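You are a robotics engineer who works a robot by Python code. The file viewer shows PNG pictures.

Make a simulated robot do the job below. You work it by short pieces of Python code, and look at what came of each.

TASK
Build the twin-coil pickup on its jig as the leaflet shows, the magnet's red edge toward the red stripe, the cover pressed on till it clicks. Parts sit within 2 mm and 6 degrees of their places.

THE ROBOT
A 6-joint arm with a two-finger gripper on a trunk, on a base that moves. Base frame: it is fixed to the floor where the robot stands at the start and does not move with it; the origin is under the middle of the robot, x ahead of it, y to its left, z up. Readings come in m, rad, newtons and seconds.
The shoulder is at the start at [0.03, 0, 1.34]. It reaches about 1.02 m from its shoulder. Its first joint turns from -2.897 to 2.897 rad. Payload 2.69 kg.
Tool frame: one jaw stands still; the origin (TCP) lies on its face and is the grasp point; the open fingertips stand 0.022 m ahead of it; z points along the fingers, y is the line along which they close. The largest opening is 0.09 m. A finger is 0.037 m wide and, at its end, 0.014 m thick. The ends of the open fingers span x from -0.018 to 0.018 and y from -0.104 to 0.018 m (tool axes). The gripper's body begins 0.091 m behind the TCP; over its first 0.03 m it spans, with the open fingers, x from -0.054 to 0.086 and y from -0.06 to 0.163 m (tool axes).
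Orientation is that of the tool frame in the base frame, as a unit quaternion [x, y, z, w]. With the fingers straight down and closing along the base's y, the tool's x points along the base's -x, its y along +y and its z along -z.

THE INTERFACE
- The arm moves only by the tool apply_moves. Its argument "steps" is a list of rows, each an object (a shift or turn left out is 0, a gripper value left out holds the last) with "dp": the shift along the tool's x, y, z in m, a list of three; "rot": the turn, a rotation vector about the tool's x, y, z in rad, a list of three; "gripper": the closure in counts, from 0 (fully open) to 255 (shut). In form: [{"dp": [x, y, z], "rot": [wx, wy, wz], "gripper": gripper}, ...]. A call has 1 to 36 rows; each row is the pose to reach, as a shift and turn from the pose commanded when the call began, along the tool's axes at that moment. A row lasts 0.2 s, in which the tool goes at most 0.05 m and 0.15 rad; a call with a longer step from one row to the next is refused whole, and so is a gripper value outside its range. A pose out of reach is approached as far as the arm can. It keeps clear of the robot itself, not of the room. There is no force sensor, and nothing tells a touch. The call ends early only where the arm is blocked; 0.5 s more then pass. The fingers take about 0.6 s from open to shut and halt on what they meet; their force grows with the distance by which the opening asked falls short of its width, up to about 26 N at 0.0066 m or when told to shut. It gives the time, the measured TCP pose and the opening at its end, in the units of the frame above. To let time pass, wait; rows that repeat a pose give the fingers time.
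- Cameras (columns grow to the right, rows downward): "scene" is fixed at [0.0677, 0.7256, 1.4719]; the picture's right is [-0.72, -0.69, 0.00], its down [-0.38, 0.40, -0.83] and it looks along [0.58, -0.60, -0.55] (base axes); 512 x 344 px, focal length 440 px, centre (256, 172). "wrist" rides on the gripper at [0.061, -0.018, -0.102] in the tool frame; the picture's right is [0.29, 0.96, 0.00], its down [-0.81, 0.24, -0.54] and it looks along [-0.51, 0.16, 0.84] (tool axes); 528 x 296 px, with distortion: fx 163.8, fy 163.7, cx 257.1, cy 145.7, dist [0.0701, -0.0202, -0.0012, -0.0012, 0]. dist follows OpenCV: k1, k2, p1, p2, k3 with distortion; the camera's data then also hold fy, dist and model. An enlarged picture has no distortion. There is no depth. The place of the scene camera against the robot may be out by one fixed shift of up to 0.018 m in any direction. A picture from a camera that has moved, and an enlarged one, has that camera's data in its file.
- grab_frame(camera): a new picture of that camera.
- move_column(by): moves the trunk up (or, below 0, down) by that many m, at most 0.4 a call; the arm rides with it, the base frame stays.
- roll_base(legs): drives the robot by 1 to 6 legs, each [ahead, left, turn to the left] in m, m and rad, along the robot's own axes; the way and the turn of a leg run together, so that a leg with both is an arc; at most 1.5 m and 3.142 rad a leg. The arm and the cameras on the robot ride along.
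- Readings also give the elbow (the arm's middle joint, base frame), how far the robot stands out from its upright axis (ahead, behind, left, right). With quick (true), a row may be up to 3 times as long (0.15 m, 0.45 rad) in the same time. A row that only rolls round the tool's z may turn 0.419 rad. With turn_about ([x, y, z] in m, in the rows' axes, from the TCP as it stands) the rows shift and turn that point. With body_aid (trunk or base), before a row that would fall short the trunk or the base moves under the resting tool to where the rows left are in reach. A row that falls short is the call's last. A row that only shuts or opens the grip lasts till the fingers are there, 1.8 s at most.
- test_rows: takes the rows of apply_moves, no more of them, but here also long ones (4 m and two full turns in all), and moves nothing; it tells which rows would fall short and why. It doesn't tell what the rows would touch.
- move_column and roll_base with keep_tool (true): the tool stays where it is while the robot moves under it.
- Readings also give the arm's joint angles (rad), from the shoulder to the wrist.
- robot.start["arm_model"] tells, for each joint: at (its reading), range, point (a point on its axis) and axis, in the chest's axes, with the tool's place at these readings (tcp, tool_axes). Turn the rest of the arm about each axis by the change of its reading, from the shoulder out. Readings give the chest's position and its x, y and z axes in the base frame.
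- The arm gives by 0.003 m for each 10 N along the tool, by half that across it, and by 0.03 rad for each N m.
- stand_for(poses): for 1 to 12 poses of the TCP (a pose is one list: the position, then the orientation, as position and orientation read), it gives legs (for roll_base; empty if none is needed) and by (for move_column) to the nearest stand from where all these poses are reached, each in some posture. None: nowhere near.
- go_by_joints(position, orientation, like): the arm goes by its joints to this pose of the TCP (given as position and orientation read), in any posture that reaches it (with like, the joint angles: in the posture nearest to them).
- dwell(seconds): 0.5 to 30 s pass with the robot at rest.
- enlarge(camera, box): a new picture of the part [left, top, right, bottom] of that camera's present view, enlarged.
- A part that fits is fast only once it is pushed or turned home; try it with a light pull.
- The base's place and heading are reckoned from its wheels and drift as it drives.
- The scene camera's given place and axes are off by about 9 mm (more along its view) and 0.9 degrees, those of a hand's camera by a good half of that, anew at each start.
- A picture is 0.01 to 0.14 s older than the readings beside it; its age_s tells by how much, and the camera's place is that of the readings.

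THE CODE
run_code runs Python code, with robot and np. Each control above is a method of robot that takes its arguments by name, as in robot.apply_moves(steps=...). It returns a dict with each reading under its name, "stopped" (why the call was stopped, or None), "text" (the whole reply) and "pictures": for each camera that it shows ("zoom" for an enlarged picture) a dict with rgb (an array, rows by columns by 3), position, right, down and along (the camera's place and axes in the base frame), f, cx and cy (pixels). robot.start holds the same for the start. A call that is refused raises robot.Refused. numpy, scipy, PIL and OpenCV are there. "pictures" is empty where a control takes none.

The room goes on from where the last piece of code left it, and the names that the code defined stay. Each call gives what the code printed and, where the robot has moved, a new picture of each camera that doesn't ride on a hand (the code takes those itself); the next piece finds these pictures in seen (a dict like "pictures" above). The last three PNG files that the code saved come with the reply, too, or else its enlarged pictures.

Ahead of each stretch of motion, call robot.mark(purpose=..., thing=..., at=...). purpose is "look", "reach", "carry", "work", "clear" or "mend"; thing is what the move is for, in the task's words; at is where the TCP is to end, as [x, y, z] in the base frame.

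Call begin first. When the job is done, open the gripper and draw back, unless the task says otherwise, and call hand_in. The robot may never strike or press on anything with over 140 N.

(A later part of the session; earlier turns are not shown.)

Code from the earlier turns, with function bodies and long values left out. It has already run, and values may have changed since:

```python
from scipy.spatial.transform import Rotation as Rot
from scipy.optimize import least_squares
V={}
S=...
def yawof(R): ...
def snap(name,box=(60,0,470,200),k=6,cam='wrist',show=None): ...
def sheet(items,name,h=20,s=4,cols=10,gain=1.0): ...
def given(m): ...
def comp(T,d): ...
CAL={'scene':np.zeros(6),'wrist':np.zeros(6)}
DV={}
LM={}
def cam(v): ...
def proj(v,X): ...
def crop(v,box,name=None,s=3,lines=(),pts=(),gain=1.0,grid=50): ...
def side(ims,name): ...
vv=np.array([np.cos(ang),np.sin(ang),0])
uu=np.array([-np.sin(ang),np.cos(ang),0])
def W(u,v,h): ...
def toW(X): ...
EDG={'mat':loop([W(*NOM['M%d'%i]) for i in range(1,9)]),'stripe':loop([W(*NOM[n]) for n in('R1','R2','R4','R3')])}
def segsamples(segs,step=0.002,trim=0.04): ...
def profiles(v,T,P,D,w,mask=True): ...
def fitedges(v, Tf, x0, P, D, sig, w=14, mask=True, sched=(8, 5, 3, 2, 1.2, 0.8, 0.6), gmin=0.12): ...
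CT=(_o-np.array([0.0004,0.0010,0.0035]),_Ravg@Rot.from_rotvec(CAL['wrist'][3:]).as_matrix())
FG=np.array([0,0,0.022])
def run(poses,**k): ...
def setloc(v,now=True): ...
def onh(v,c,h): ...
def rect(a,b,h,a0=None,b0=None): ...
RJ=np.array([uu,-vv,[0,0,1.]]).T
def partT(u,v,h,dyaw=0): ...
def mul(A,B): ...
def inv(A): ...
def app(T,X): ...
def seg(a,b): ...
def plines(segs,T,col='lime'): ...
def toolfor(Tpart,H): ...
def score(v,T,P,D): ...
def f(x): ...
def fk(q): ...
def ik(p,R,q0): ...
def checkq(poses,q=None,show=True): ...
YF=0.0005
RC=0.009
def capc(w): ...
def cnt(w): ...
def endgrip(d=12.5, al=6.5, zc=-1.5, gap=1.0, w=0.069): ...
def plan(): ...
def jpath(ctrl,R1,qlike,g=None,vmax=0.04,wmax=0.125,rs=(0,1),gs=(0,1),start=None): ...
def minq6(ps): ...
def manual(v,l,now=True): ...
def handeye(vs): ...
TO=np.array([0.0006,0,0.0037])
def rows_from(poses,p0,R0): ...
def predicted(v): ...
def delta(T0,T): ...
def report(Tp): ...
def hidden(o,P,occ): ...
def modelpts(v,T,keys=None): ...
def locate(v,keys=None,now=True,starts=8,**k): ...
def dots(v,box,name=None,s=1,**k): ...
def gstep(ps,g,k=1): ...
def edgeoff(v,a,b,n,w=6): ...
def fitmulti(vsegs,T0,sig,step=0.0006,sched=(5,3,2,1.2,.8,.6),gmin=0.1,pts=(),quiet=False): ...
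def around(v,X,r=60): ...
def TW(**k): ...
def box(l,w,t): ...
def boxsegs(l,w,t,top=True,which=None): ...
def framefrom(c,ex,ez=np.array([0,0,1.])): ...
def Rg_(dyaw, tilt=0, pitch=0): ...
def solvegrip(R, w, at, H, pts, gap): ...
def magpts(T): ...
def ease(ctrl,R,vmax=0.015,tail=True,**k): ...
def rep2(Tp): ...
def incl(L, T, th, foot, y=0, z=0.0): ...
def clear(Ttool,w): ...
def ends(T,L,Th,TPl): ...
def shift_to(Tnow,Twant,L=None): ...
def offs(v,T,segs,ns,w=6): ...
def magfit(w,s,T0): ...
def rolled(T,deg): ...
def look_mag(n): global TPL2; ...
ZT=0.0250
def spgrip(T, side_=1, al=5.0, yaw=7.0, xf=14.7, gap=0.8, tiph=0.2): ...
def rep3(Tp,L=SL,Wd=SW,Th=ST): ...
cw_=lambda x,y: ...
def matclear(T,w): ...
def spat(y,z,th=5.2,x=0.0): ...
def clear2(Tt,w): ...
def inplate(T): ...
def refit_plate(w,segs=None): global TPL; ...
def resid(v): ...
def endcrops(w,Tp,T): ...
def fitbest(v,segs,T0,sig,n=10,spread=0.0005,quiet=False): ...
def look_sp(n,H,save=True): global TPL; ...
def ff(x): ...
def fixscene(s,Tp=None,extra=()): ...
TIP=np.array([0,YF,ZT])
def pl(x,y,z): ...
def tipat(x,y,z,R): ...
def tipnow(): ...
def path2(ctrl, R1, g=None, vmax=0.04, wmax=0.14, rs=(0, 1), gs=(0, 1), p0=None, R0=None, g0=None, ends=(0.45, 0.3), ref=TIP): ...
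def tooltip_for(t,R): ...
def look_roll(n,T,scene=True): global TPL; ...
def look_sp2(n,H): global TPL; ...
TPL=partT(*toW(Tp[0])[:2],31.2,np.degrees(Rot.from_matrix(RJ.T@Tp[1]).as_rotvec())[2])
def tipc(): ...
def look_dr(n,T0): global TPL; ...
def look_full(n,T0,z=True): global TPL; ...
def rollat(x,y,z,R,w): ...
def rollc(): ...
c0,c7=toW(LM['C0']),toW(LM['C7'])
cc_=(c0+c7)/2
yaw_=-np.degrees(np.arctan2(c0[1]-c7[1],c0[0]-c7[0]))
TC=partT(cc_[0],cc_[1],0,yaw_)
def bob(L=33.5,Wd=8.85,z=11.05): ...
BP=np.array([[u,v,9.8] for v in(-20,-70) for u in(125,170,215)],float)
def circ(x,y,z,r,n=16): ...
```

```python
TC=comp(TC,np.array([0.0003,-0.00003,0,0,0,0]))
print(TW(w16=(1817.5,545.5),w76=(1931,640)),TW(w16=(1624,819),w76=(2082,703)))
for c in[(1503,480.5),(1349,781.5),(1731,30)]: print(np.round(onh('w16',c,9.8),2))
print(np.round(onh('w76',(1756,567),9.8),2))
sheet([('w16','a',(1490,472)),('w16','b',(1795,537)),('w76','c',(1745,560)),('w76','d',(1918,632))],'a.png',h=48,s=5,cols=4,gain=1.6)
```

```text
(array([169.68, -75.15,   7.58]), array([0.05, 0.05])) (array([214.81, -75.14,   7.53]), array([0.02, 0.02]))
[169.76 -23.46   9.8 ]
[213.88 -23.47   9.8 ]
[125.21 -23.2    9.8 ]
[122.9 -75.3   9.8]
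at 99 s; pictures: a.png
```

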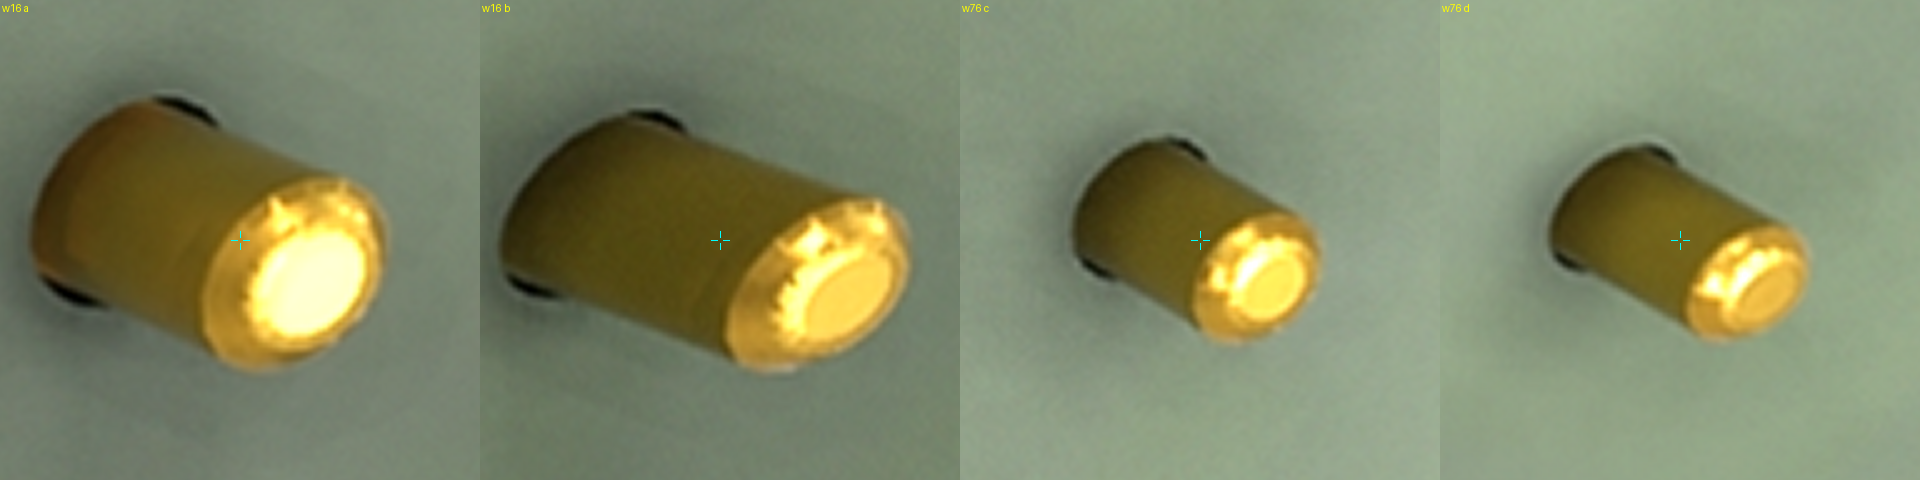

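```python
def polelines(v,u0,v0,r=2.4,H=7.55,c=0.9,rt=1.5,h0=0):
    T=partT(u0,v0,0);o=app(inv(T),cam(v)[0]);a=np.arctan2(o[1],o[0]);n=np.array([-np.sin(a),np.cos(a),0])
    L=circ(0,0,H,rt,24)+circ(0,0,H-c,r,24)+circ(0,0,h0,r,24)+[seg(s*r*n+[0,0,h0],s*r*n+[0,0,H-c]) for s in(1,-1)]
    return plines(L,T)
ims=[crop(v,around(v,W(np.array([u0,u0]),np.array([v0,v0]),np.array([0,7.5])),32),s=5,gain=1.6,grid=None,lines=polelines(v,u0,v0)) for v,u0,v0 in[('w16',170,-25),('w16',169.7,-75.1),('w76',124.8,-75.1),('w76',214.8,-75.1)]]
side(ims,'a.png')
for c in[(1503,480.5),(1349,781.5),(1731,30)]: print(np.round(onh('w16',c,7.55),2))
print(np.round(onh('w76',(1756,567),7.55),2))
```

```text
[170.02 -25.16   7.55]
[214.97 -25.17   7.55]
[124.63 -24.89   7.55]
[124.77 -75.1    7.55]
at 99 s; pictures: a.png
```

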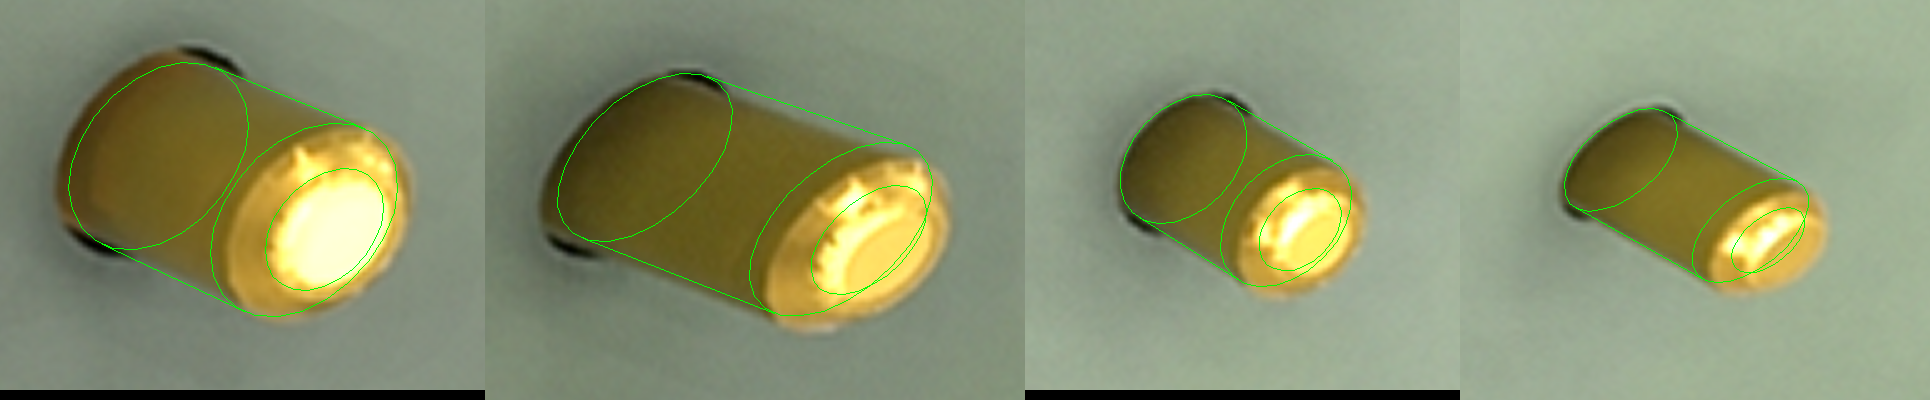

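```python
def ringfit(vs,u0,v0,h0,r0,fixr=False,w=3,quiet=False):
    x=np.array([u0,v0,h0,r0],float);a=np.linspace(0,2*np.pi,40,endpoint=False)
    def P_(x): return W(x[0]+x[3]*np.cos(a),x[1]+x[3]*np.sin(a),np.full(40,x[2]))
    D=-np.sin(a)[:,None]*uu+np.cos(a)[:,None]*vv
    for it in range(4):
        M=[]
        for v in vs:
            ok,q,n,o,g=profiles(v,cam(v),P_(x),D,w,mask=False);M.append((v,ok,q+o[(g*np.exp(-o**2/(2*(w*0.8)**2))).argmax(1)][:,None]*n,n))
        def F(y): return np.concatenate([((proj(v,P_(y)[ok])-t)*n).sum(1) for v,ok,t,n in M])
        r=least_squares(F,x,loss='cauchy',f_scale=0.4);x=r.x
    if not quiet: print(np.round(x,2),'med',np.round(np.median(abs(r.fun)),2))
    return x
ringfit(['w15','w16','w76'],169.7,-75.1,7.3,2.35)
ringfit(['w15','w16','w76'],214.8,-75.1,7.3,2.35)
ringfit(['w15','w16','w48','w76'],170,-25.1,7.3,2.35)
ringfit(['w48','w76','w56'],124.8,-75.1,7.3,2.35)
ims=[crop(v,around(v,W(np.array([u0,u0]),np.array([v0,v0]),np.array([0,7.5])),32),s=5,gain=1.6,grid=None,lines=polelines(v,u0,v0,r=2.35,H=8.0,c=0.6,rt=1.3)) for v,u0,v0 in[('w16',170,-25.0),('w16',169.9,-75.0),('w76',124.8,-75.1),('w76',214.8,-75.1)]]
side(ims,'a.png')
```

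```text
[169.99 -74.97   7.37   2.27] med 0.36
[215.08 -74.99   7.42   2.31] med 0.29
[169.99 -24.82   7.41   2.27] med 0.33
[126.15 -74.92   6.01   2.28] med 0.25
at 99 s; pictures: a.png
```

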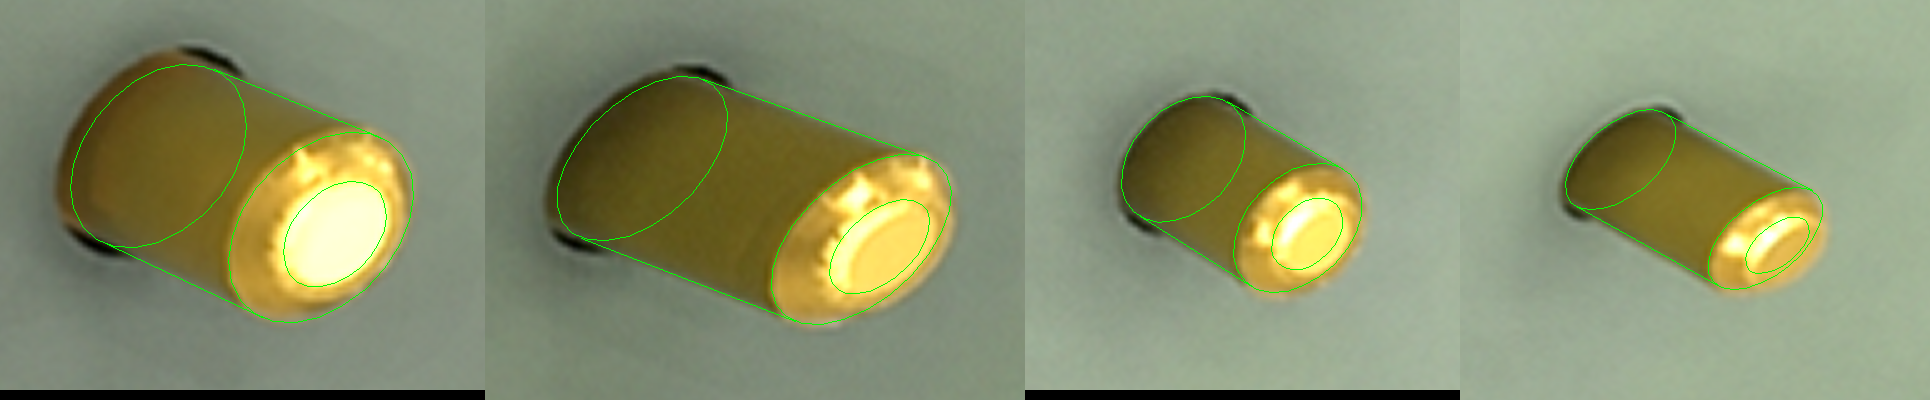

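```python
BL_,BW_,BH_=69.0,18.0,11.05
def bobgrip(T,off=0.0,al=7.6,gap=1.5,tiph=2.5):
    # T: bobbin frame at its underside; off: bobbin's middle along tool x
    R=np.array([[0,1,0],[1,0,0],[0,0,-1.]]).T@Rot.from_rotvec([-np.radians(al),0,0]).as_matrix()
    e=np.array([BL_/2,0,BH_])*1e-3
    A=np.array([R[:,0],R[:,1],[0,0,1]]);b=[e@R[:,0]-off*1e-3,e@R[:,1]-YF+gap*1e-3,tiph*1e-3-(R@TIP)[2]]
    return mul(T,(np.linalg.solve(A,b),R))
POLB=np.array([[u,v] for v in(-25,-75) for u in(125,170,215)],float);POLS=POLB*[-1,1]
def jawroom(T,w,poles):
    xs=np.linspace(-1,1,26);c=toW(app(T,capc(w)+np.c_[xs*0.0125,0*xs-0.001,0*xs]))
    f=toW(app(T,np.array([[x,y,z] for x in np.linspace(-.0183,.0183,9) for y,z in[(YF,ZT),(.014,.022),(.018,.012)]])))
    return [round(float(np.hypot(c[:,0]-p[0],c[:,1]-p[1]).min()-12.3),1) for p in poles],[round(float(np.hypot(f[:,0]-p[0],f[:,1]-p[1]).min()-2.3),1) for p in poles],np.round(c[[0,-1]],1).tolist()
Tg=bobgrip(TC)
print(np.round(toW(app(Tg,capc(0.0688))),2),np.round(toW(app(Tg,capc(0.076))),2),yawof(Tg[1]));print(jawroom(Tg,0.076,POLB))
ph=Tg[0]+[0,0,0.016]
t0=S['p']+S['R']@TIP
ps=path2([tooltip_for(t0+[0,0,0.05]-0.006*uu,Tg[1]),ph+[0,0,0.065],ph],Tg[1],vmax=0.03,rs=(0.1,0.85),ends=(0.35,0.2))
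ps=gstep(ps,cnt(0.076),0)
print(len(ps),minq6(ps))
for p,R,g in ps: print(np.round(toW(p+R@TIP)),np.round(toW(p+R@capc(0.076))),round(yawof(R)))
```

```text
[140.33  -3.53  10.09] [133.11  -5.69  12.11] 89.8134398695141
([0.5, 22.7, 67.3, 45.8, 54.2, 85.4], [98.1, 55.9, 25.3, 121.2, 90.2, 74.7], [[128.6, 6.0, 12.0], [135.7, -18.0, 12.0]])
10 0.41811296483650584
[ 37. -31.  47.] [-50. -24.  54.] 111
[ 58. -25.  63.] [-30. -21.  71.] 109
[ 83. -18.  70.] [ -4. -19.  78.] 106
[109. -11.  71.] [ 22. -17.  80.] 103
[136.  -3.  70.] [ 49. -14.  79.] 99
[162.   4.  65.] [ 76. -12.  74.] 96
[186.  11.  56.] [102. -11.  66.] 92
[208.  17.  41.] [124.  -8.  50.] 90
[216.  19.  24.] [133.  -6.  34.] 90
[216.  19.  19.] [133.  -6.  28.] 90
at 99 s; pictures: none, as the robot has not moved
```

```python
Tg=bobgrip(TC,off=4.5);print(jawroom(Tg,0.076,POLB))
ph=Tg[0]+[0,0,0.016]
ps=gstep(path2([tooltip_for(t0+[0,0,0.05]-0.006*uu,Tg[1]),ph+[0,0,0.065],ph],Tg[1],vmax=0.03,rs=(0.1,0.85),ends=(0.35,0.2)),cnt(0.076),0)
robot.mark(purpose='reach',thing='cream bobbin',at=[float(x) for x in Tg[0]])
run(ps)
HX=[-24.5+9.8*i for i in range(6)]
BOB=[seg((-30,s*9,BH_),(30,s*9,BH_)) for s in(1,-1)]+[seg((s*34.5,-4.5,BH_),(s*34.5,4.5,BH_)) for s in(1,-1)]
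def circ_pts(xs,rs,z,n=20):
    a=np.linspace(0,2*np.pi,n,endpoint=False)
    return np.concatenate([np.c_[x+r*np.cos(a),r*np.sin(a),np.full(n,z)] for x,r in zip(xs,rs)])*1e-3,np.concatenate([np.c_[-np.sin(a),np.cos(a),0*a] for x in xs])
Ph,Dh=circ_pts(HX+[-30.75,30.75],[2.58]*6+[1.52]*2,BH_);Po,Do=segsamples(BOB,0.0008);BOBP=(np.r_[Ph,Po],np.r_[Dh,Do])
BOBL=BOB+sum([circ(x,0,BH_,r) for x,r in zip(HX+[-30.75,30.75],[2.58]*6+[1.52]*2)],[])
w='w77';snap(w,(40,0,440,200));locate(w,starts=6)
Tb=fitmulti([(w,BOBP)],TC,[.002,.002,.0005,.005,.005,.03])
crop(w,around(w,app(Tb,box(100,50,24)),25),'c.png',s=1.5,gain=1.0,grid=None,lines=plines(BOBL,Tb));None
```

```text
([2.5, 25.0, 69.0, 49.8, 58.6, 89.0], [98.1, 56.9, 29.2, 122.9, 93.2, 78.9], [[127.3, 10.3, 12.0], [134.5, -13.6, 12.0]])
t 101.7 rows 10 tip [214.35  23.31  21.41] yaw 89.81 read-aim mm [1.5 2.9 3.4] deg [0.31 0.11 0.19] w 0.0762 g 39 stopped None
   {'n': 182, 'inl': 149, 'med': 0.12, 'sd': array([0.17, 0.18, 0.11, 0.61, 0.85, 0.68])} vs reading [ 1.2 -0.6 -0.3  0.4 -0.4  1. ]
w77 tip [215.47  24.64  22.27] yaw 89.93 true-aim uvh [1.12 1.33 0.87] deg [0.01 0.32 0.13]
  part uvh [180.95   8.37   0.05] roll(+v side down) 0.74 pitch(+u end down) -0.12 yaw -16.64 [('w77', 332, 332, 0.16)]
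at 102 s; pictures: scene, c.png
```

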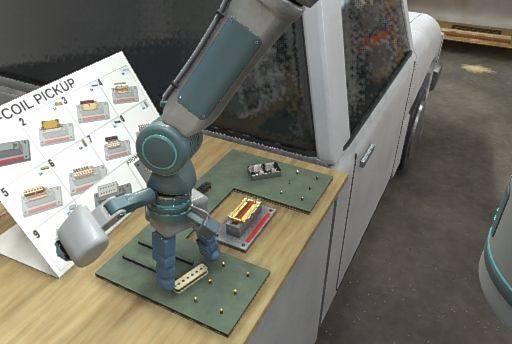

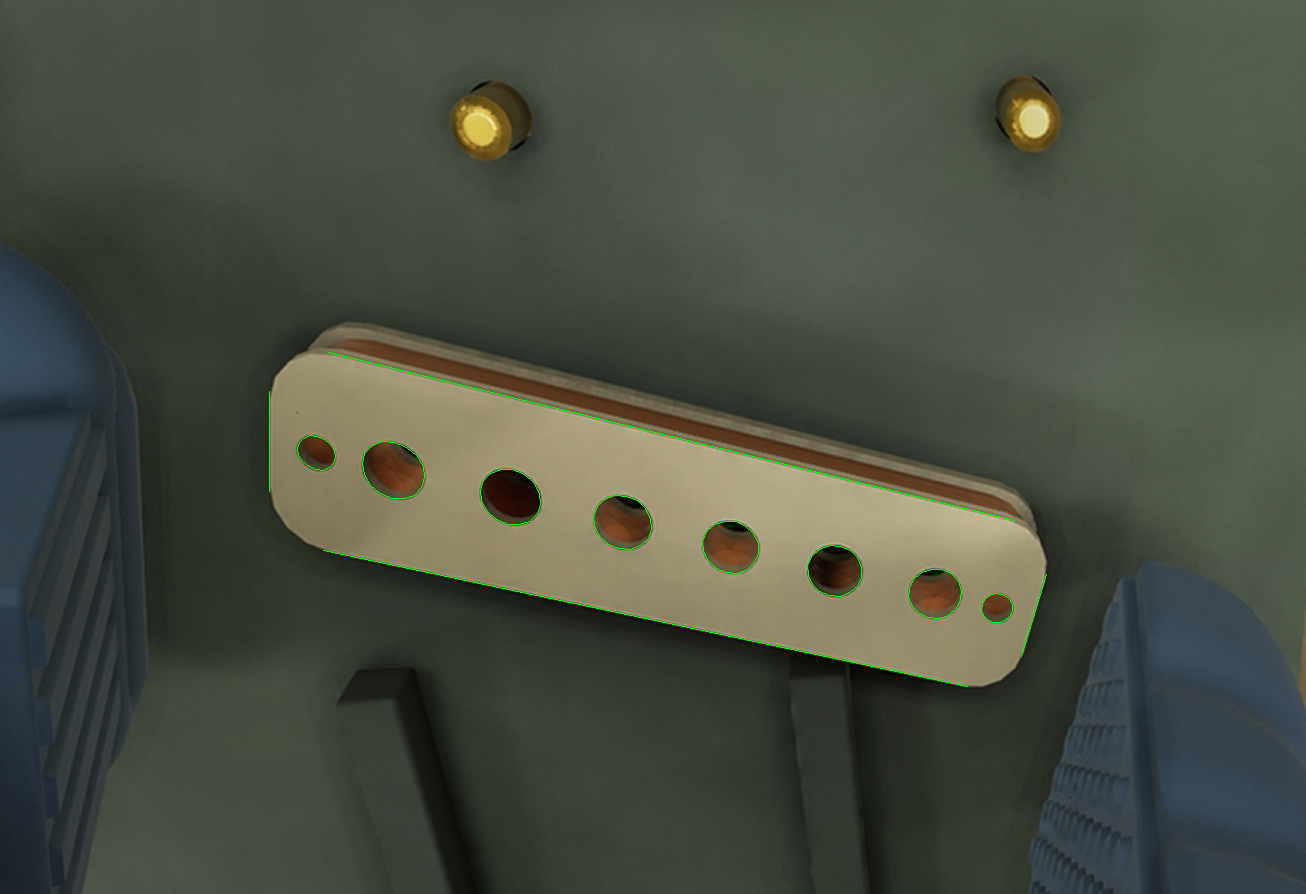

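```python
TC=partT(180.95,8.37,0,-16.64);Tg=bobgrip(TC,off=4.5,gap=1.4)
run(ease([Tg[0]+[0,0,0.006],Tg[0]],Tg[1],vmax=0.01))
def repb(Tb):
    H=mul(inv((S['p'],S['R'])),Tb);print('top ends in tool',np.round(app(H,np.array([[34.5,0,BH_],[-34.5,0,BH_]])*1e-3)*1e3,2).tolist(),'tip h %.2f'%toW(app((S['p'],S['R']),TIP))[2],'roll h now/closed %.2f %.2f'%tuple(toW(app((S['p'],S['R']),capc(w_)))[2] for w_ in(S['w'],0.0688)));return H
w='w78';snap(w,(40,0,440,200));locate(w,starts=6)
Tb=fitmulti([(w,BOBP)],TC,[.002,.002,.0005,.005,.005,.03]);repb(Tb)
crop(w,around(w,app(Tb,box(100,50,24)),25),'c.png',s=1.2,gain=1.0,grid=None,lines=plines(BOBL,Tb));None
```

```text
t 102.4 rows 3 tip [214.31  23.04   5.41] yaw 89.83 read-aim mm [ 0.9 -0.2  2.8] deg [0.2  0.23 0.18] w 0.0762 g 39 stopped None
   {'n': 178, 'inl': 144, 'med': 0.13, 'sd': array([0.16, 0.16, 0.09, 0.53, 0.84, 0.64])} vs reading [ 1.2 -1.  -2.4  1.6 -0.2  0.3]
w78 tip [213.68  22.73   6.48] yaw 89.96 true-aim uvh [-0.63 -0.31  1.07] deg [0.05 0.29 0.15]
  part uvh [180.95   8.93   0.06] roll(+v side down) 0.49 pitch(+u end down) 0.03 yaw -16.70 [('w78', 330, 300, 0.17)]
top ends in tool [[3.73, -0.14, 17.38], [3.99, -68.48, 7.82]] tip h 3.57 roll h now/closed 12.86 10.80
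at 102 s; pictures: scene, c.png
```

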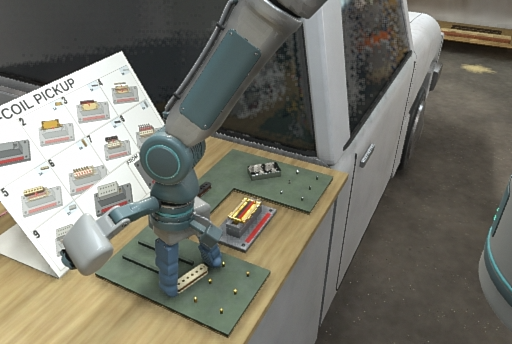

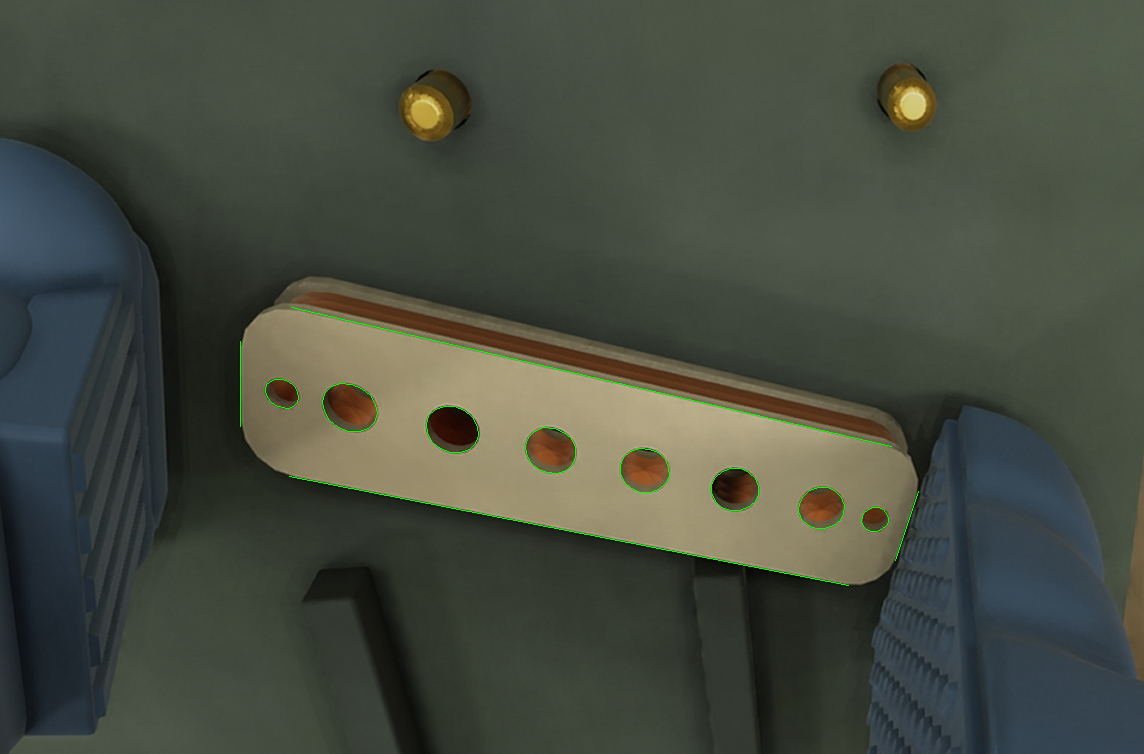

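```python
p=S['p']+np.array([0,0,-0.0006])
run([(p,S['R'],None),(p,S['R'],66)])
w='w79';snap(w,(40,0,440,200));locate(w,starts=8)
Tb=fitmulti([(w,BOBP)],comp(TC,np.array([0.0005,0,0,0,0,0])),[.002,.002,.0005,.005,.005,.03]);HC=repb(Tb)
crop(w,around(w,app(Tb,box(100,50,24)),25),'c.png',s=1.2,gain=1.0,grid=None,lines=plines(BOBL,Tb))
dots(w,(0,0,V[w]['rgb'].shape[1],V[w]['rgb'].shape[0]),'a.png',s=0.6)
```

```text
t 103.2 rows 2 tip [213.68  22.73   5.88] yaw 89.96 read-aim mm [0.  0.7 0.7] deg [-0.29 -0.1  -0.44] w 0.0682 g 66 stopped None
   {'n': 160, 'inl': 131, 'med': 0.12, 'sd': array([0.15, 0.2 , 0.11, 0.7 , 0.85, 0.66])} vs reading [ 1.  -1.6 -0.8  0.4  0.   0.4]
w79 tip [214.56  23.5    4.79] yaw 89.50 true-aim uvh [ 0.89  0.77 -1.08] deg [-0.07 -0.24 -0.48]
  part uvh [183.08   7.04   5.62] roll(+v side down) -1.04 pitch(+u end down) 0.21 yaw -16.75 [('w79', 206, 156, 0.33)]
top ends in tool [[6.88, 1.17, 10.21], [6.62, -67.2, 0.96]] tip h 1.89 roll h now/closed 9.27 9.41
at 103 s; pictures: scene, c.png, a.png
```

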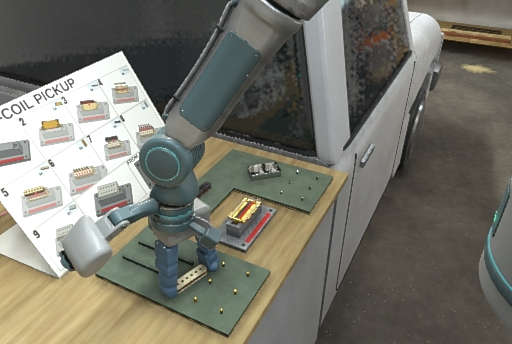

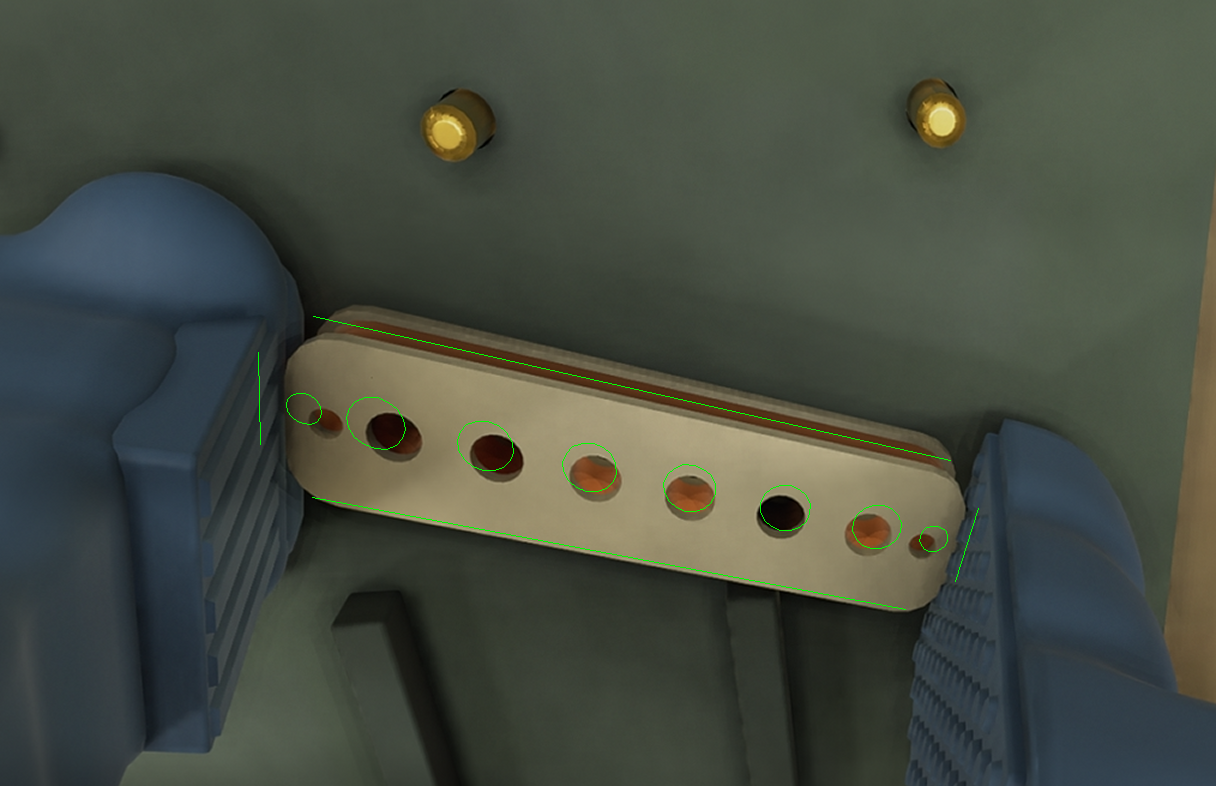

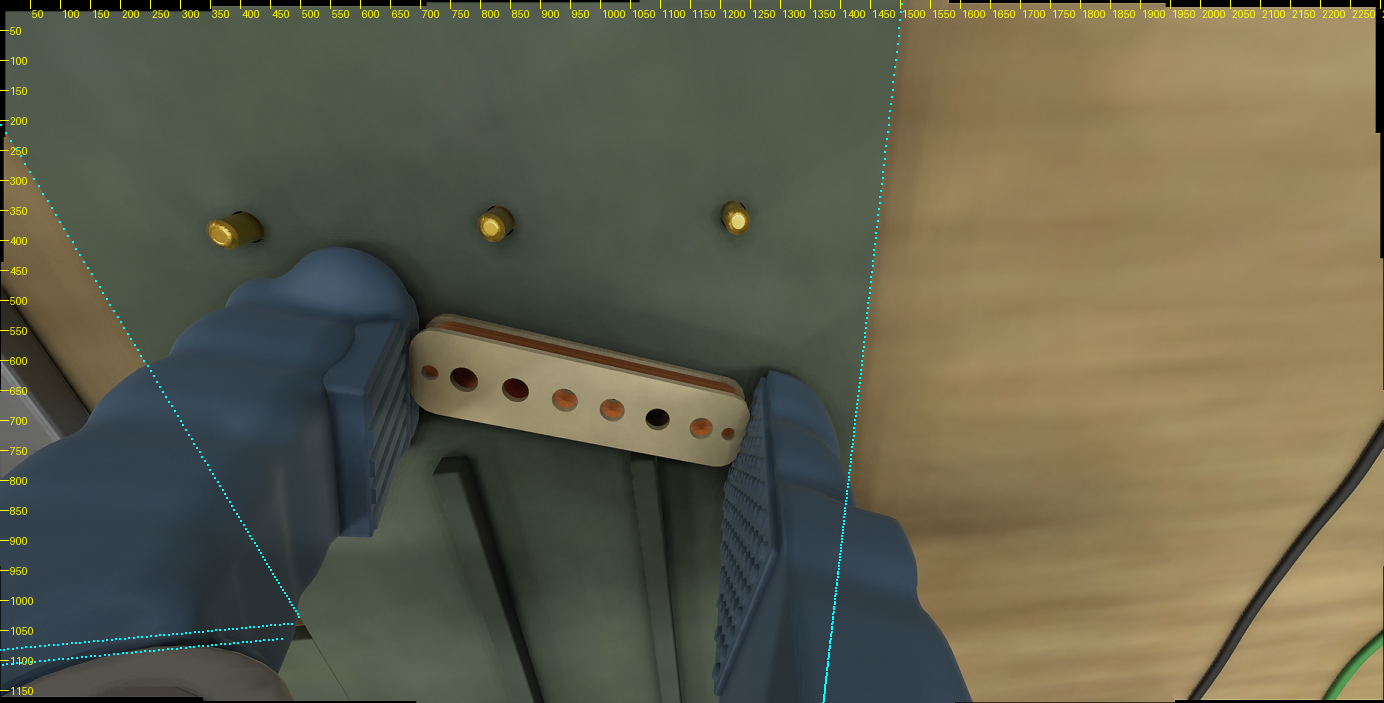

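```python
hp=np.array([(429,372),(464,379),(515,389),(565,400),(612,409),(657,418),(701,427),(728,433)])/0.6
HXA=np.array([[x,0,BH_] for x in [-30.75]+HX+[30.75]])*1e-3
def bobinit(w,hp,T0):
    r=least_squares(lambda x:np.r_[(proj(w,app(comp(T0,x),HXA))-hp).ravel(),x/[.003,.003,.0003,.003,.003,.05]],np.zeros(6),x_scale=1e-3);return comp(T0,r.x)
Tb=fitmulti([(w,BOBP)],bobinit(w,hp,TC),[.002,.002,.0005,.005,.005,.03],sched=(3,2,1.2,.8,.6));HC=repb(Tb)
for p in POLB[:3]: ringfit([w],p[0],p[1],7.4,2.28)
crop(w,(300,300,1400,800),'c.png',s=1.5,gain=1.0,grid=None,lines=plines(BOBL,Tb)+sum([polelines(w,p[0],p[1],2.28,8.2,0.8,1.5) for p in POLB[:3]],[]));None
```

```text
  part uvh [182.43  10.36   0.11] roll(+v side down) 0.68 pitch(+u end down) -0.15 yaw -16.75 [('w79', 321, 321, 0.15)]
top ends in tool [[3.18, 0.78, 15.65], [2.92, -67.61, 6.52]] tip h 1.89 roll h now/closed 9.27 9.41
[ 93.28 -17.24 -42.99   3.32] med 0.45
[196.34 -40.14 111.13   0.33] med 1.05
numpy/_core/fromnumeric.py:3860: RuntimeWarning: Mean of empty slice.
  return _methods._mean(a, axis=axis, dtype=dtype,
numpy/_core/_methods.py:144: RuntimeWarning: invalid value encountered in scalar divide
  ret = ret.dtype.type(ret / rcount)
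[201.26 -42.34 126.02   0.06] med nan
at 103 s; pictures: c.png
```

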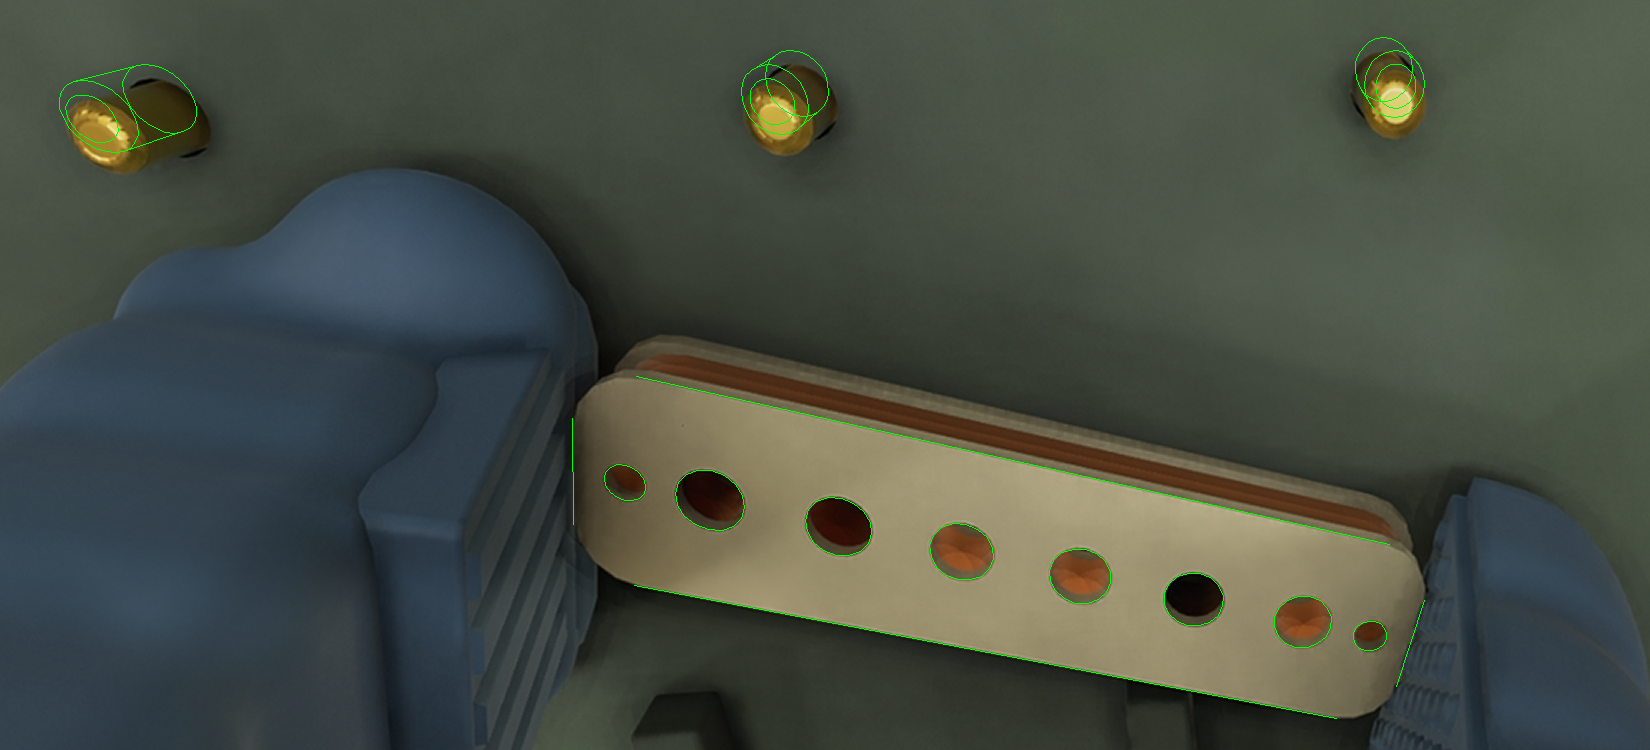

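```python
def wring(u,v,h,r,n=10):
    a=np.linspace(0,2*np.pi,n+1);r=r*1.018;P=W(u+r*np.cos(a),v+r*np.sin(a),np.full(n+1,h));return [(P[i],P[i+1]) for i in range(n)]
GONE=set()
def setpoles(extra=()):
    EDG['poles']=sum([wring(u,v,0,2.6) if (u,v) in GONE else wring(u,v,7.4,2.28) for u,v in list(map(tuple,POLB))+list(extra)],[])
setpoles()
def locate2(v,now=True,n=14,spread=0.0011,keys=None):
    m=V[v];T0=comp(given(m),CAL['wrist']);Th=predicted(v);P,D=modelpts(v,Th,keys)
    da=delta(T0,mul((m.get('p_aim',m['p']),m.get('R_aim',m['R'])),CT));dh=delta(T0,Th);rng=np.random.default_rng(0);best=None
    for i in range(n):
        d0=dh.copy()
        if i==1: d0[:3]=da[:3]
        if i>=2: d0[:3]=0.5*dh[:3]+0.5*da[:3]+(rng.normal(0,spread,3) if i>2 else 0)
        x,info=fitedges(v,lambda d:comp(T0,d),d0,P,D,np.r_[[0.001]*3,[0.001]*3],sched=(5,3,2,1.2,0.8,0.6),gmin=0.08)
        sc_=np.log(score(v,comp(T0,x),P,D))-0.004*(((x-dh)/np.r_[[0.0009]*3,[0.0015]*3])**2).sum()
        if best is None or sc_>best[0]: best=(sc_,x,info)
    DV[v]=best[1];m['mp']=P;print('  ',best[2],'vs reading',np.round((best[1]-dh)*1e3,1));setloc(v,now)
locate2('w79')
Tb=fitmulti([(w,BOBP)],mul((S['p'],S['R']),HC),[.002,.002,.0005,.005,.005,.03],sched=(3,2,1.2,.8,.6));HC0=repb(Tb)
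def level(Tb):
    c=toW(app(Tb,[0,0,BH_*1e-3]));return partT(c[0],c[1],c[2]-BH_,np.degrees(Rot.from_matrix(RJ.T@Tb[1]).as_rotvec())[2])
HC=mul(inv((S['p'],S['R'])),level(Tb));DH=mul(inv(HC0),HC)
HELD=[(HC,np.array([-34.5,-9,0]),np.array([34.5,9,11]))]
Tt=toolfor(mul(TPL,(np.array([0,9.2,3.2])*1e-3,np.eye(3))),HC)
ph=Tt[0]+[0,0,0.0085];t0=S['p']+S['R']@TIP
ps=path2([tooltip_for(t0+[0,0,0.08],Tt[1]),ph+[0,0,0.05],ph],Tt[1],vmax=0.028,rs=(0.15,0.85),ends=(0.25,0.15))
print(len(ps),minq6(ps))
for p,R,g in ps: print(np.round(toW(app(mul((p,R),HC),np.array([[.0345,0,0],[-.0345,0,0]])))).tolist(),np.round(toW(p+R@capc(0.068))))
```

```text
{'n': 221, 'inl': 156, 'med': 0.19, 'sd': array([0.1 , 0.08, 0.06, 0.64, 0.59, 0.46])} vs reading [ 1.  -1.9 -0.9 -0.  -0.3 -0.1]
w79 tip [214.59  23.23   4.77] yaw 89.51 true-aim uvh [ 0.91  0.51 -1.11] deg [-0.09 -0.27 -0.48]
  part uvh [182.49  10.05   0.16] roll(+v side down) 0.84 pitch(+u end down) -0.22 yaw -16.72 [('w79', 321, 321, 0.11)]
top ends in tool [[3.22, 0.79, 15.55], [2.92, -67.61, 6.51]] tip h 1.86 roll h now/closed 9.28 9.42
11 0.45045533413881256
[[215.0, 20.0, 6.0], [149.0, 0.0, 6.0]] [140.   0.  16.]
[[206.0, 19.0, 30.0], [140.0, -1.0, 30.0]] [131.  -1.  39.]
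[[188.0, 16.0, 47.0], [121.0, -2.0, 47.0]] [112.  -1.  56.]
[[166.0, 12.0, 59.0], [98.0, -2.0, 59.0]] [89. -1. 68.]
[[142.0, 8.0, 67.0], [74.0, -3.0, 67.0]] [65. -1. 76.]
[[118.0, 4.0, 71.0], [49.0, -4.0, 71.0]] [40. -2. 80.]
[[93.0, -0.0, 72.0], [24.0, -5.0, 72.0]] [15. -3. 82.]
[[68.0, -4.0, 70.0], [-1.0, -6.0, 70.0]] [-10.  -3.  79.]
[[45.0, -8.0, 60.0], [-24.0, -8.0, 60.0]] [-33.  -5.  69.]
[[35.0, -10.0, 47.0], [-34.0, -10.0, 47.0]] [-42.  -7.  56.]
[[35.0, -10.0, 43.0], [-34.0, -10.0, 43.0]] [-43.  -7.  52.]
at 103 s; pictures: none, as the robot has not moved
```

```python
S['p']=S['p']-0.001*vv
robot.mark(purpose='carry',thing='cream bobbin',at=[float(x) for x in Tt[0]])
run(ps)
PLF=[seg((s*34.5,-18.5,3),(s*34.5,-1,3)) for s in(1,-1)]+[seg((-30,-6.3,3.2),(30,-6.3,3.2))][:0]
def look_bob(n,H,y0,segs=None):
    global TPL
    w='w%d'%n;snap(w,(40,0,440,200));locate2(w,n=8)
    T=fitmulti([(w,BOBP)],mul(mul((S['p'],S['R']),H),inv(DH)),[.001,.001,.001,.01,.01,.01],sched=(4,3,2,1.2,.8,.6));T=mul(T,DH)
    P,D=segsamples(segs or PL5,0.0006);k=~hidden(cam(w)[0],app(TPL,P),[(T,np.array([-35,-9.6,-.3]),np.array([35,9.6,11.5]))]);
    Tp=fitmulti([(w,(P[k],D[k]))],TPL,[.002,.002,.00005,.001,.001,.02],sched=(4,3,2,1.2,.8,.6));TPL=partT(*toW(Tp[0])[:2],31.2,np.degrees(Rot.from_matrix(RJ.T@Tp[1]).as_rotvec())[2])
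    E=mul(inv(TPL),T);print('pin holes off',np.round(app(E,np.array([[30.75,0,0],[-30.75,0,0]])*1e-3)*1e3-[[30.75,y0,3.2],[-30.75,y0,3.2]],2).tolist(),'tilt',np.round(np.degrees(Rot.from_matrix(E[1]).as_rotvec()),2));repb(T)
    crop(w,around(w,app(TPL,np.array([[42,25,20],[-42,-22,0],[-42,25,20],[42,-22,0],[42,22,-5],[-42,22,-5]])*1e-3),25),'c.png',s=2,gain=1.2,grid=None,lines=plines(BOBL,mul(T,inv(DH))),pts=app(TPL,P[k][::4]));return T
PL5=[seg((s*34.5,-18.5,3),(s*34.5,18.5,3)) for s in(1,-1)]+[seg((-34.5,18.5,-1.2),(34.5,18.5,-1.2))]+[seg((s*34.5,18.5,3),(s*20.3,18.5,3)) for s in(1,-1)]+[seg((s*34.5,-18.5,3),(s*20.3,-18.5,3)) for s in(1,-1)]+[seg((s*28,y*6.8,3),(s*28,y*11.7,3)) for s in(1,-1) for y in(1,-1)]+[seg((s*31.5,-17,3),(s*31.5,-12.5,3)) for s in(1,-1)]
T=look_bob(80,HC,9.2)
```

```text
t 105.8 rows 11 tip [35.04 -6.39 47.51] yaw 106.18 read-aim mm [ 1.5 -0.7  2. ] deg [-0.24  0.18  0.09] w 0.0682 g 66 stopped None
   {'n': 1166, 'inl': 1116, 'med': 0.11, 'sd': array([0.03, 0.04, 0.02, 0.18, 0.12, 0.11])} vs reading [ 0.9 -1.7  0.1  1.3 -0.6 -0.3]
w80 tip [34.03 -6.86 47.7 ] yaw 106.17 true-aim uvh [-1.01 -0.47  0.18] deg [ 0.3  -0.11  0.04]
  part uvh [ -0.52 -10.35  43.25] roll(+v side down) 1.40 pitch(+u end down) 0.03 yaw -0.02 [('w80', 313, 307, 0.11)]
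  part uvh [ 0.44 -0.31 31.14] roll(+v side down) 0.04 pitch(+u end down) 0.00 yaw 0.00 [('w80', 248, 242, 0.28)]
pin holes off [[-0.99, 0.66, 8.78], [-0.99, 0.69, 8.91]] tilt [ 0.54  0.13 -0.02]
top ends in tool [[3.24, 0.79, 15.54], [2.95, -67.6, 6.36]] tip h 44.79 roll h now/closed 52.36 52.50
at 106 s; pictures: scene, c.png
```

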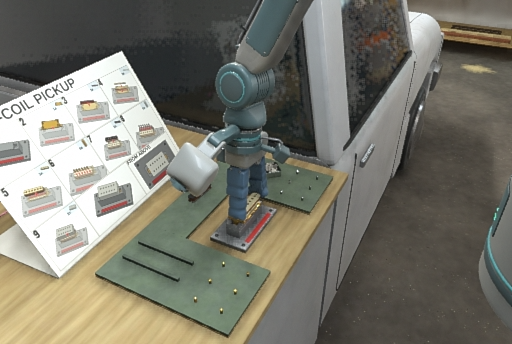

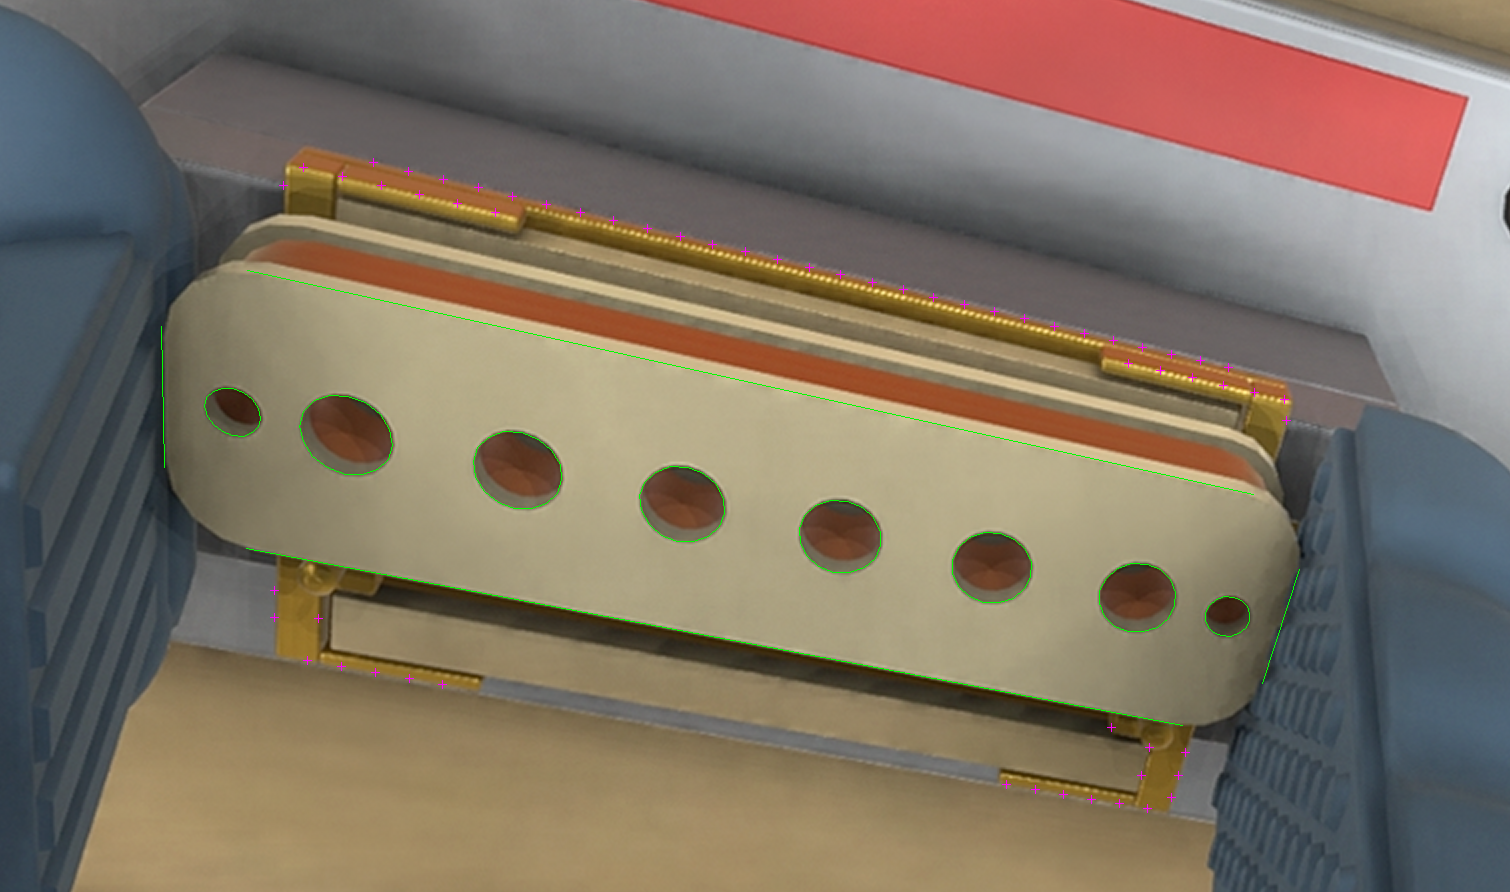

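```python
HC=mul(inv((S['p'],S['R'])),T)
def bobto(z,y0,H,dx=0,dy=0): return toolfor(mul(TPL,(np.array([dx,y0+dy,3.2+z])*1e-3,np.eye(3))),H)
a,b=bobto(6.0,9.2,HC),bobto(4.7,9.2,HC)
run([(a[0],a[1],None),(b[0],b[1],None)])
T=look_bob(81,HC,9.2)
```

```text
t 106.5 rows 2 tip [35.   -6.24 43.66] yaw 106.27 read-aim mm [2.4 1.3 3.1] deg [-0.05  0.1  -0.  ] w 0.0682 g 66 stopped None
   {'n': 1141, 'inl': 1101, 'med': 0.11, 'sd': array([0.03, 0.04, 0.02, 0.18, 0.12, 0.11])} vs reading [ 1.7 -1.1 -0.3  2.8 -0.1 -0.2]
w81 tip [34.84 -5.04 43.83] yaw 106.24 true-aim uvh [-0.16  1.2   0.18] deg [ 0.15  0.05 -0.01]
  part uvh [ 0.3  -8.49 39.26] roll(+v side down) 1.02 pitch(+u end down) -0.14 yaw -0.00 [('w81', 312, 308, 0.12)]
  part uvh [ 0.47 -0.31 31.18] roll(+v side down) 0.00 pitch(+u end down) 0.03 yaw 0.04 [('w81', 250, 242, 0.37)]
pin holes off [[-0.18, -1.21, 4.89], [-0.18, -1.16, 4.83]] tilt [ 0.15 -0.05 -0.04]
top ends in tool [[3.24, 0.79, 15.54], [2.95, -67.59, 6.36]] tip h 40.93 roll h now/closed 48.25 48.39
at 107 s; pictures: scene, c.png
```

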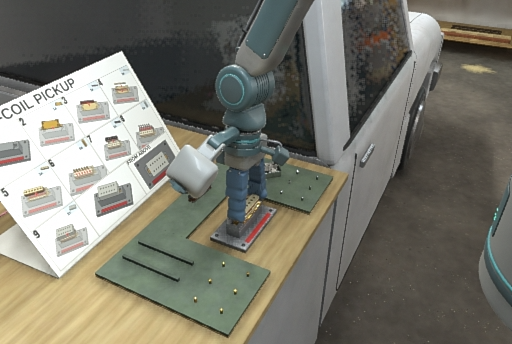

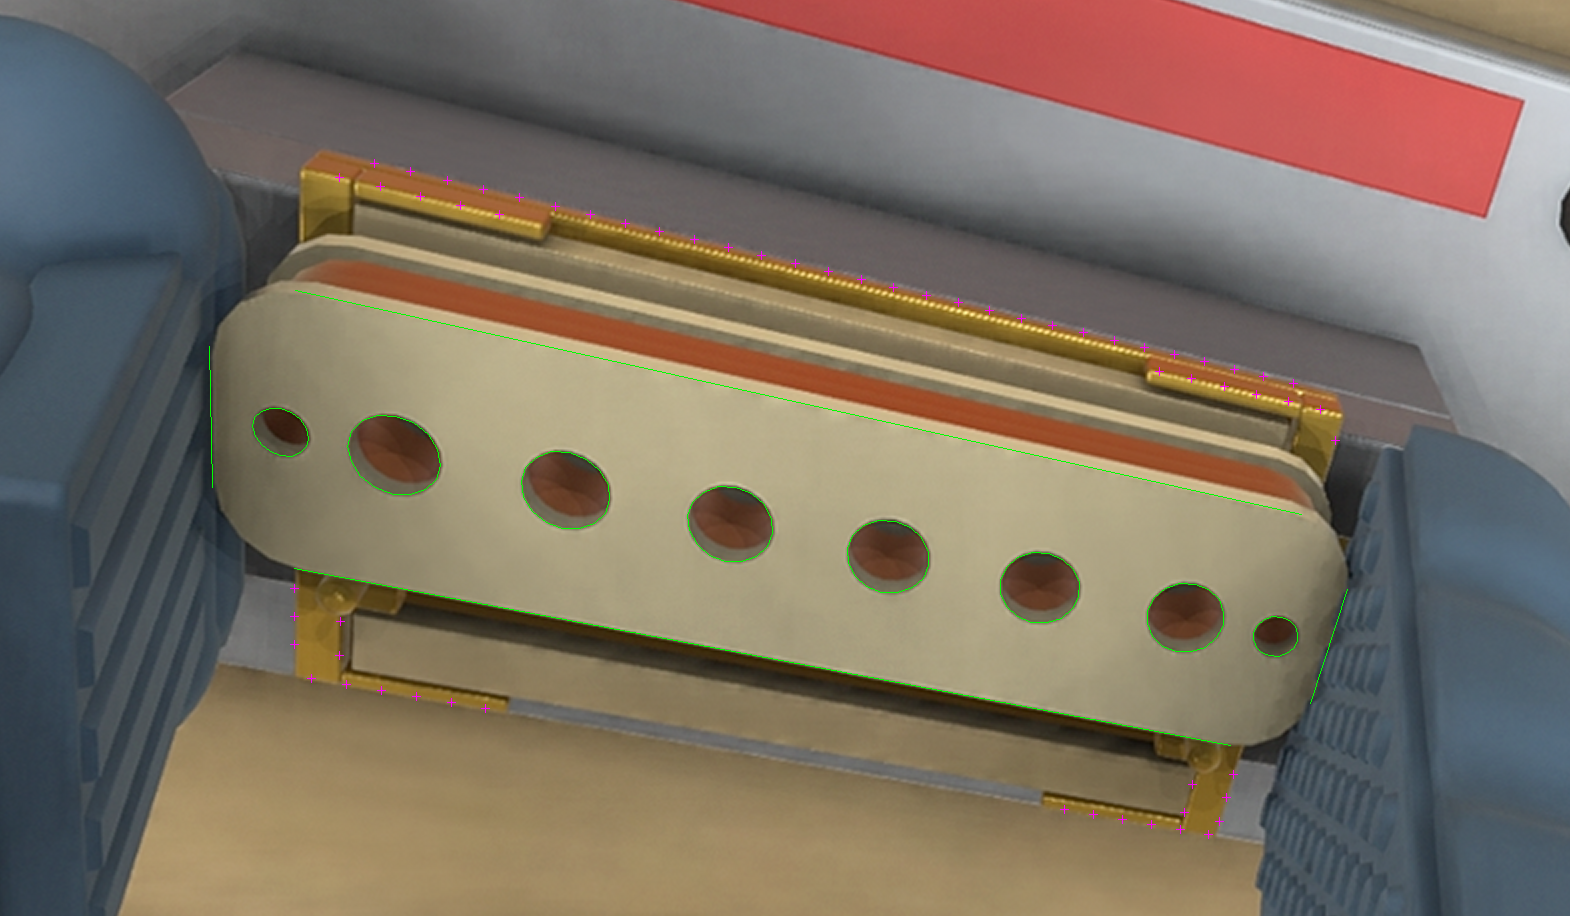

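```python
HC=mul(inv((S['p'],S['R'])),T)
b=bobto(4.2,9.2,HC);pb=S['p']+app(b,HC[0])-app((S['p'],S['R']),HC[0])
run([(pb,S['R'],None)])
T=look_bob(82,HC,9.2)
```

```text
t 106.9 rows 1 tip [35.02 -6.23 43.18] yaw 106.24 read-aim mm [1.  0.5 2. ] deg [-0.06 -0.06  0.01] w 0.0682 g 66 stopped None
   {'n': 1140, 'inl': 1107, 'med': 0.1, 'sd': array([0.03, 0.04, 0.02, 0.18, 0.12, 0.1 ])} vs reading [-1.  -1.5 -1.3  0.2  0.6  1. ]
w82 tip [35.08 -5.93 43.4 ] yaw 106.22 true-aim uvh [0.06 0.3  0.23] deg [-0.01 -0.   -0.03]
  part uvh [ 0.54 -9.41 38.83] roll(+v side down) 1.03 pitch(+u end down) -0.13 yaw -0.04 [('w82', 311, 308, 0.11)]
  part uvh [ 0.4  -0.32 31.17] roll(+v side down) 0.01 pitch(+u end down) 0.01 yaw 0.06 [('w82', 255, 242, 0.32)]
pin holes off [[0.13, -0.33, 4.45], [0.13, -0.23, 4.41]] tilt [ 0.17 -0.04 -0.09]
top ends in tool [[3.24, 0.79, 15.54], [2.96, -67.59, 6.35]] tip h 40.50 roll h now/closed 47.82 47.96
at 107 s; pictures: scene, c.png
```

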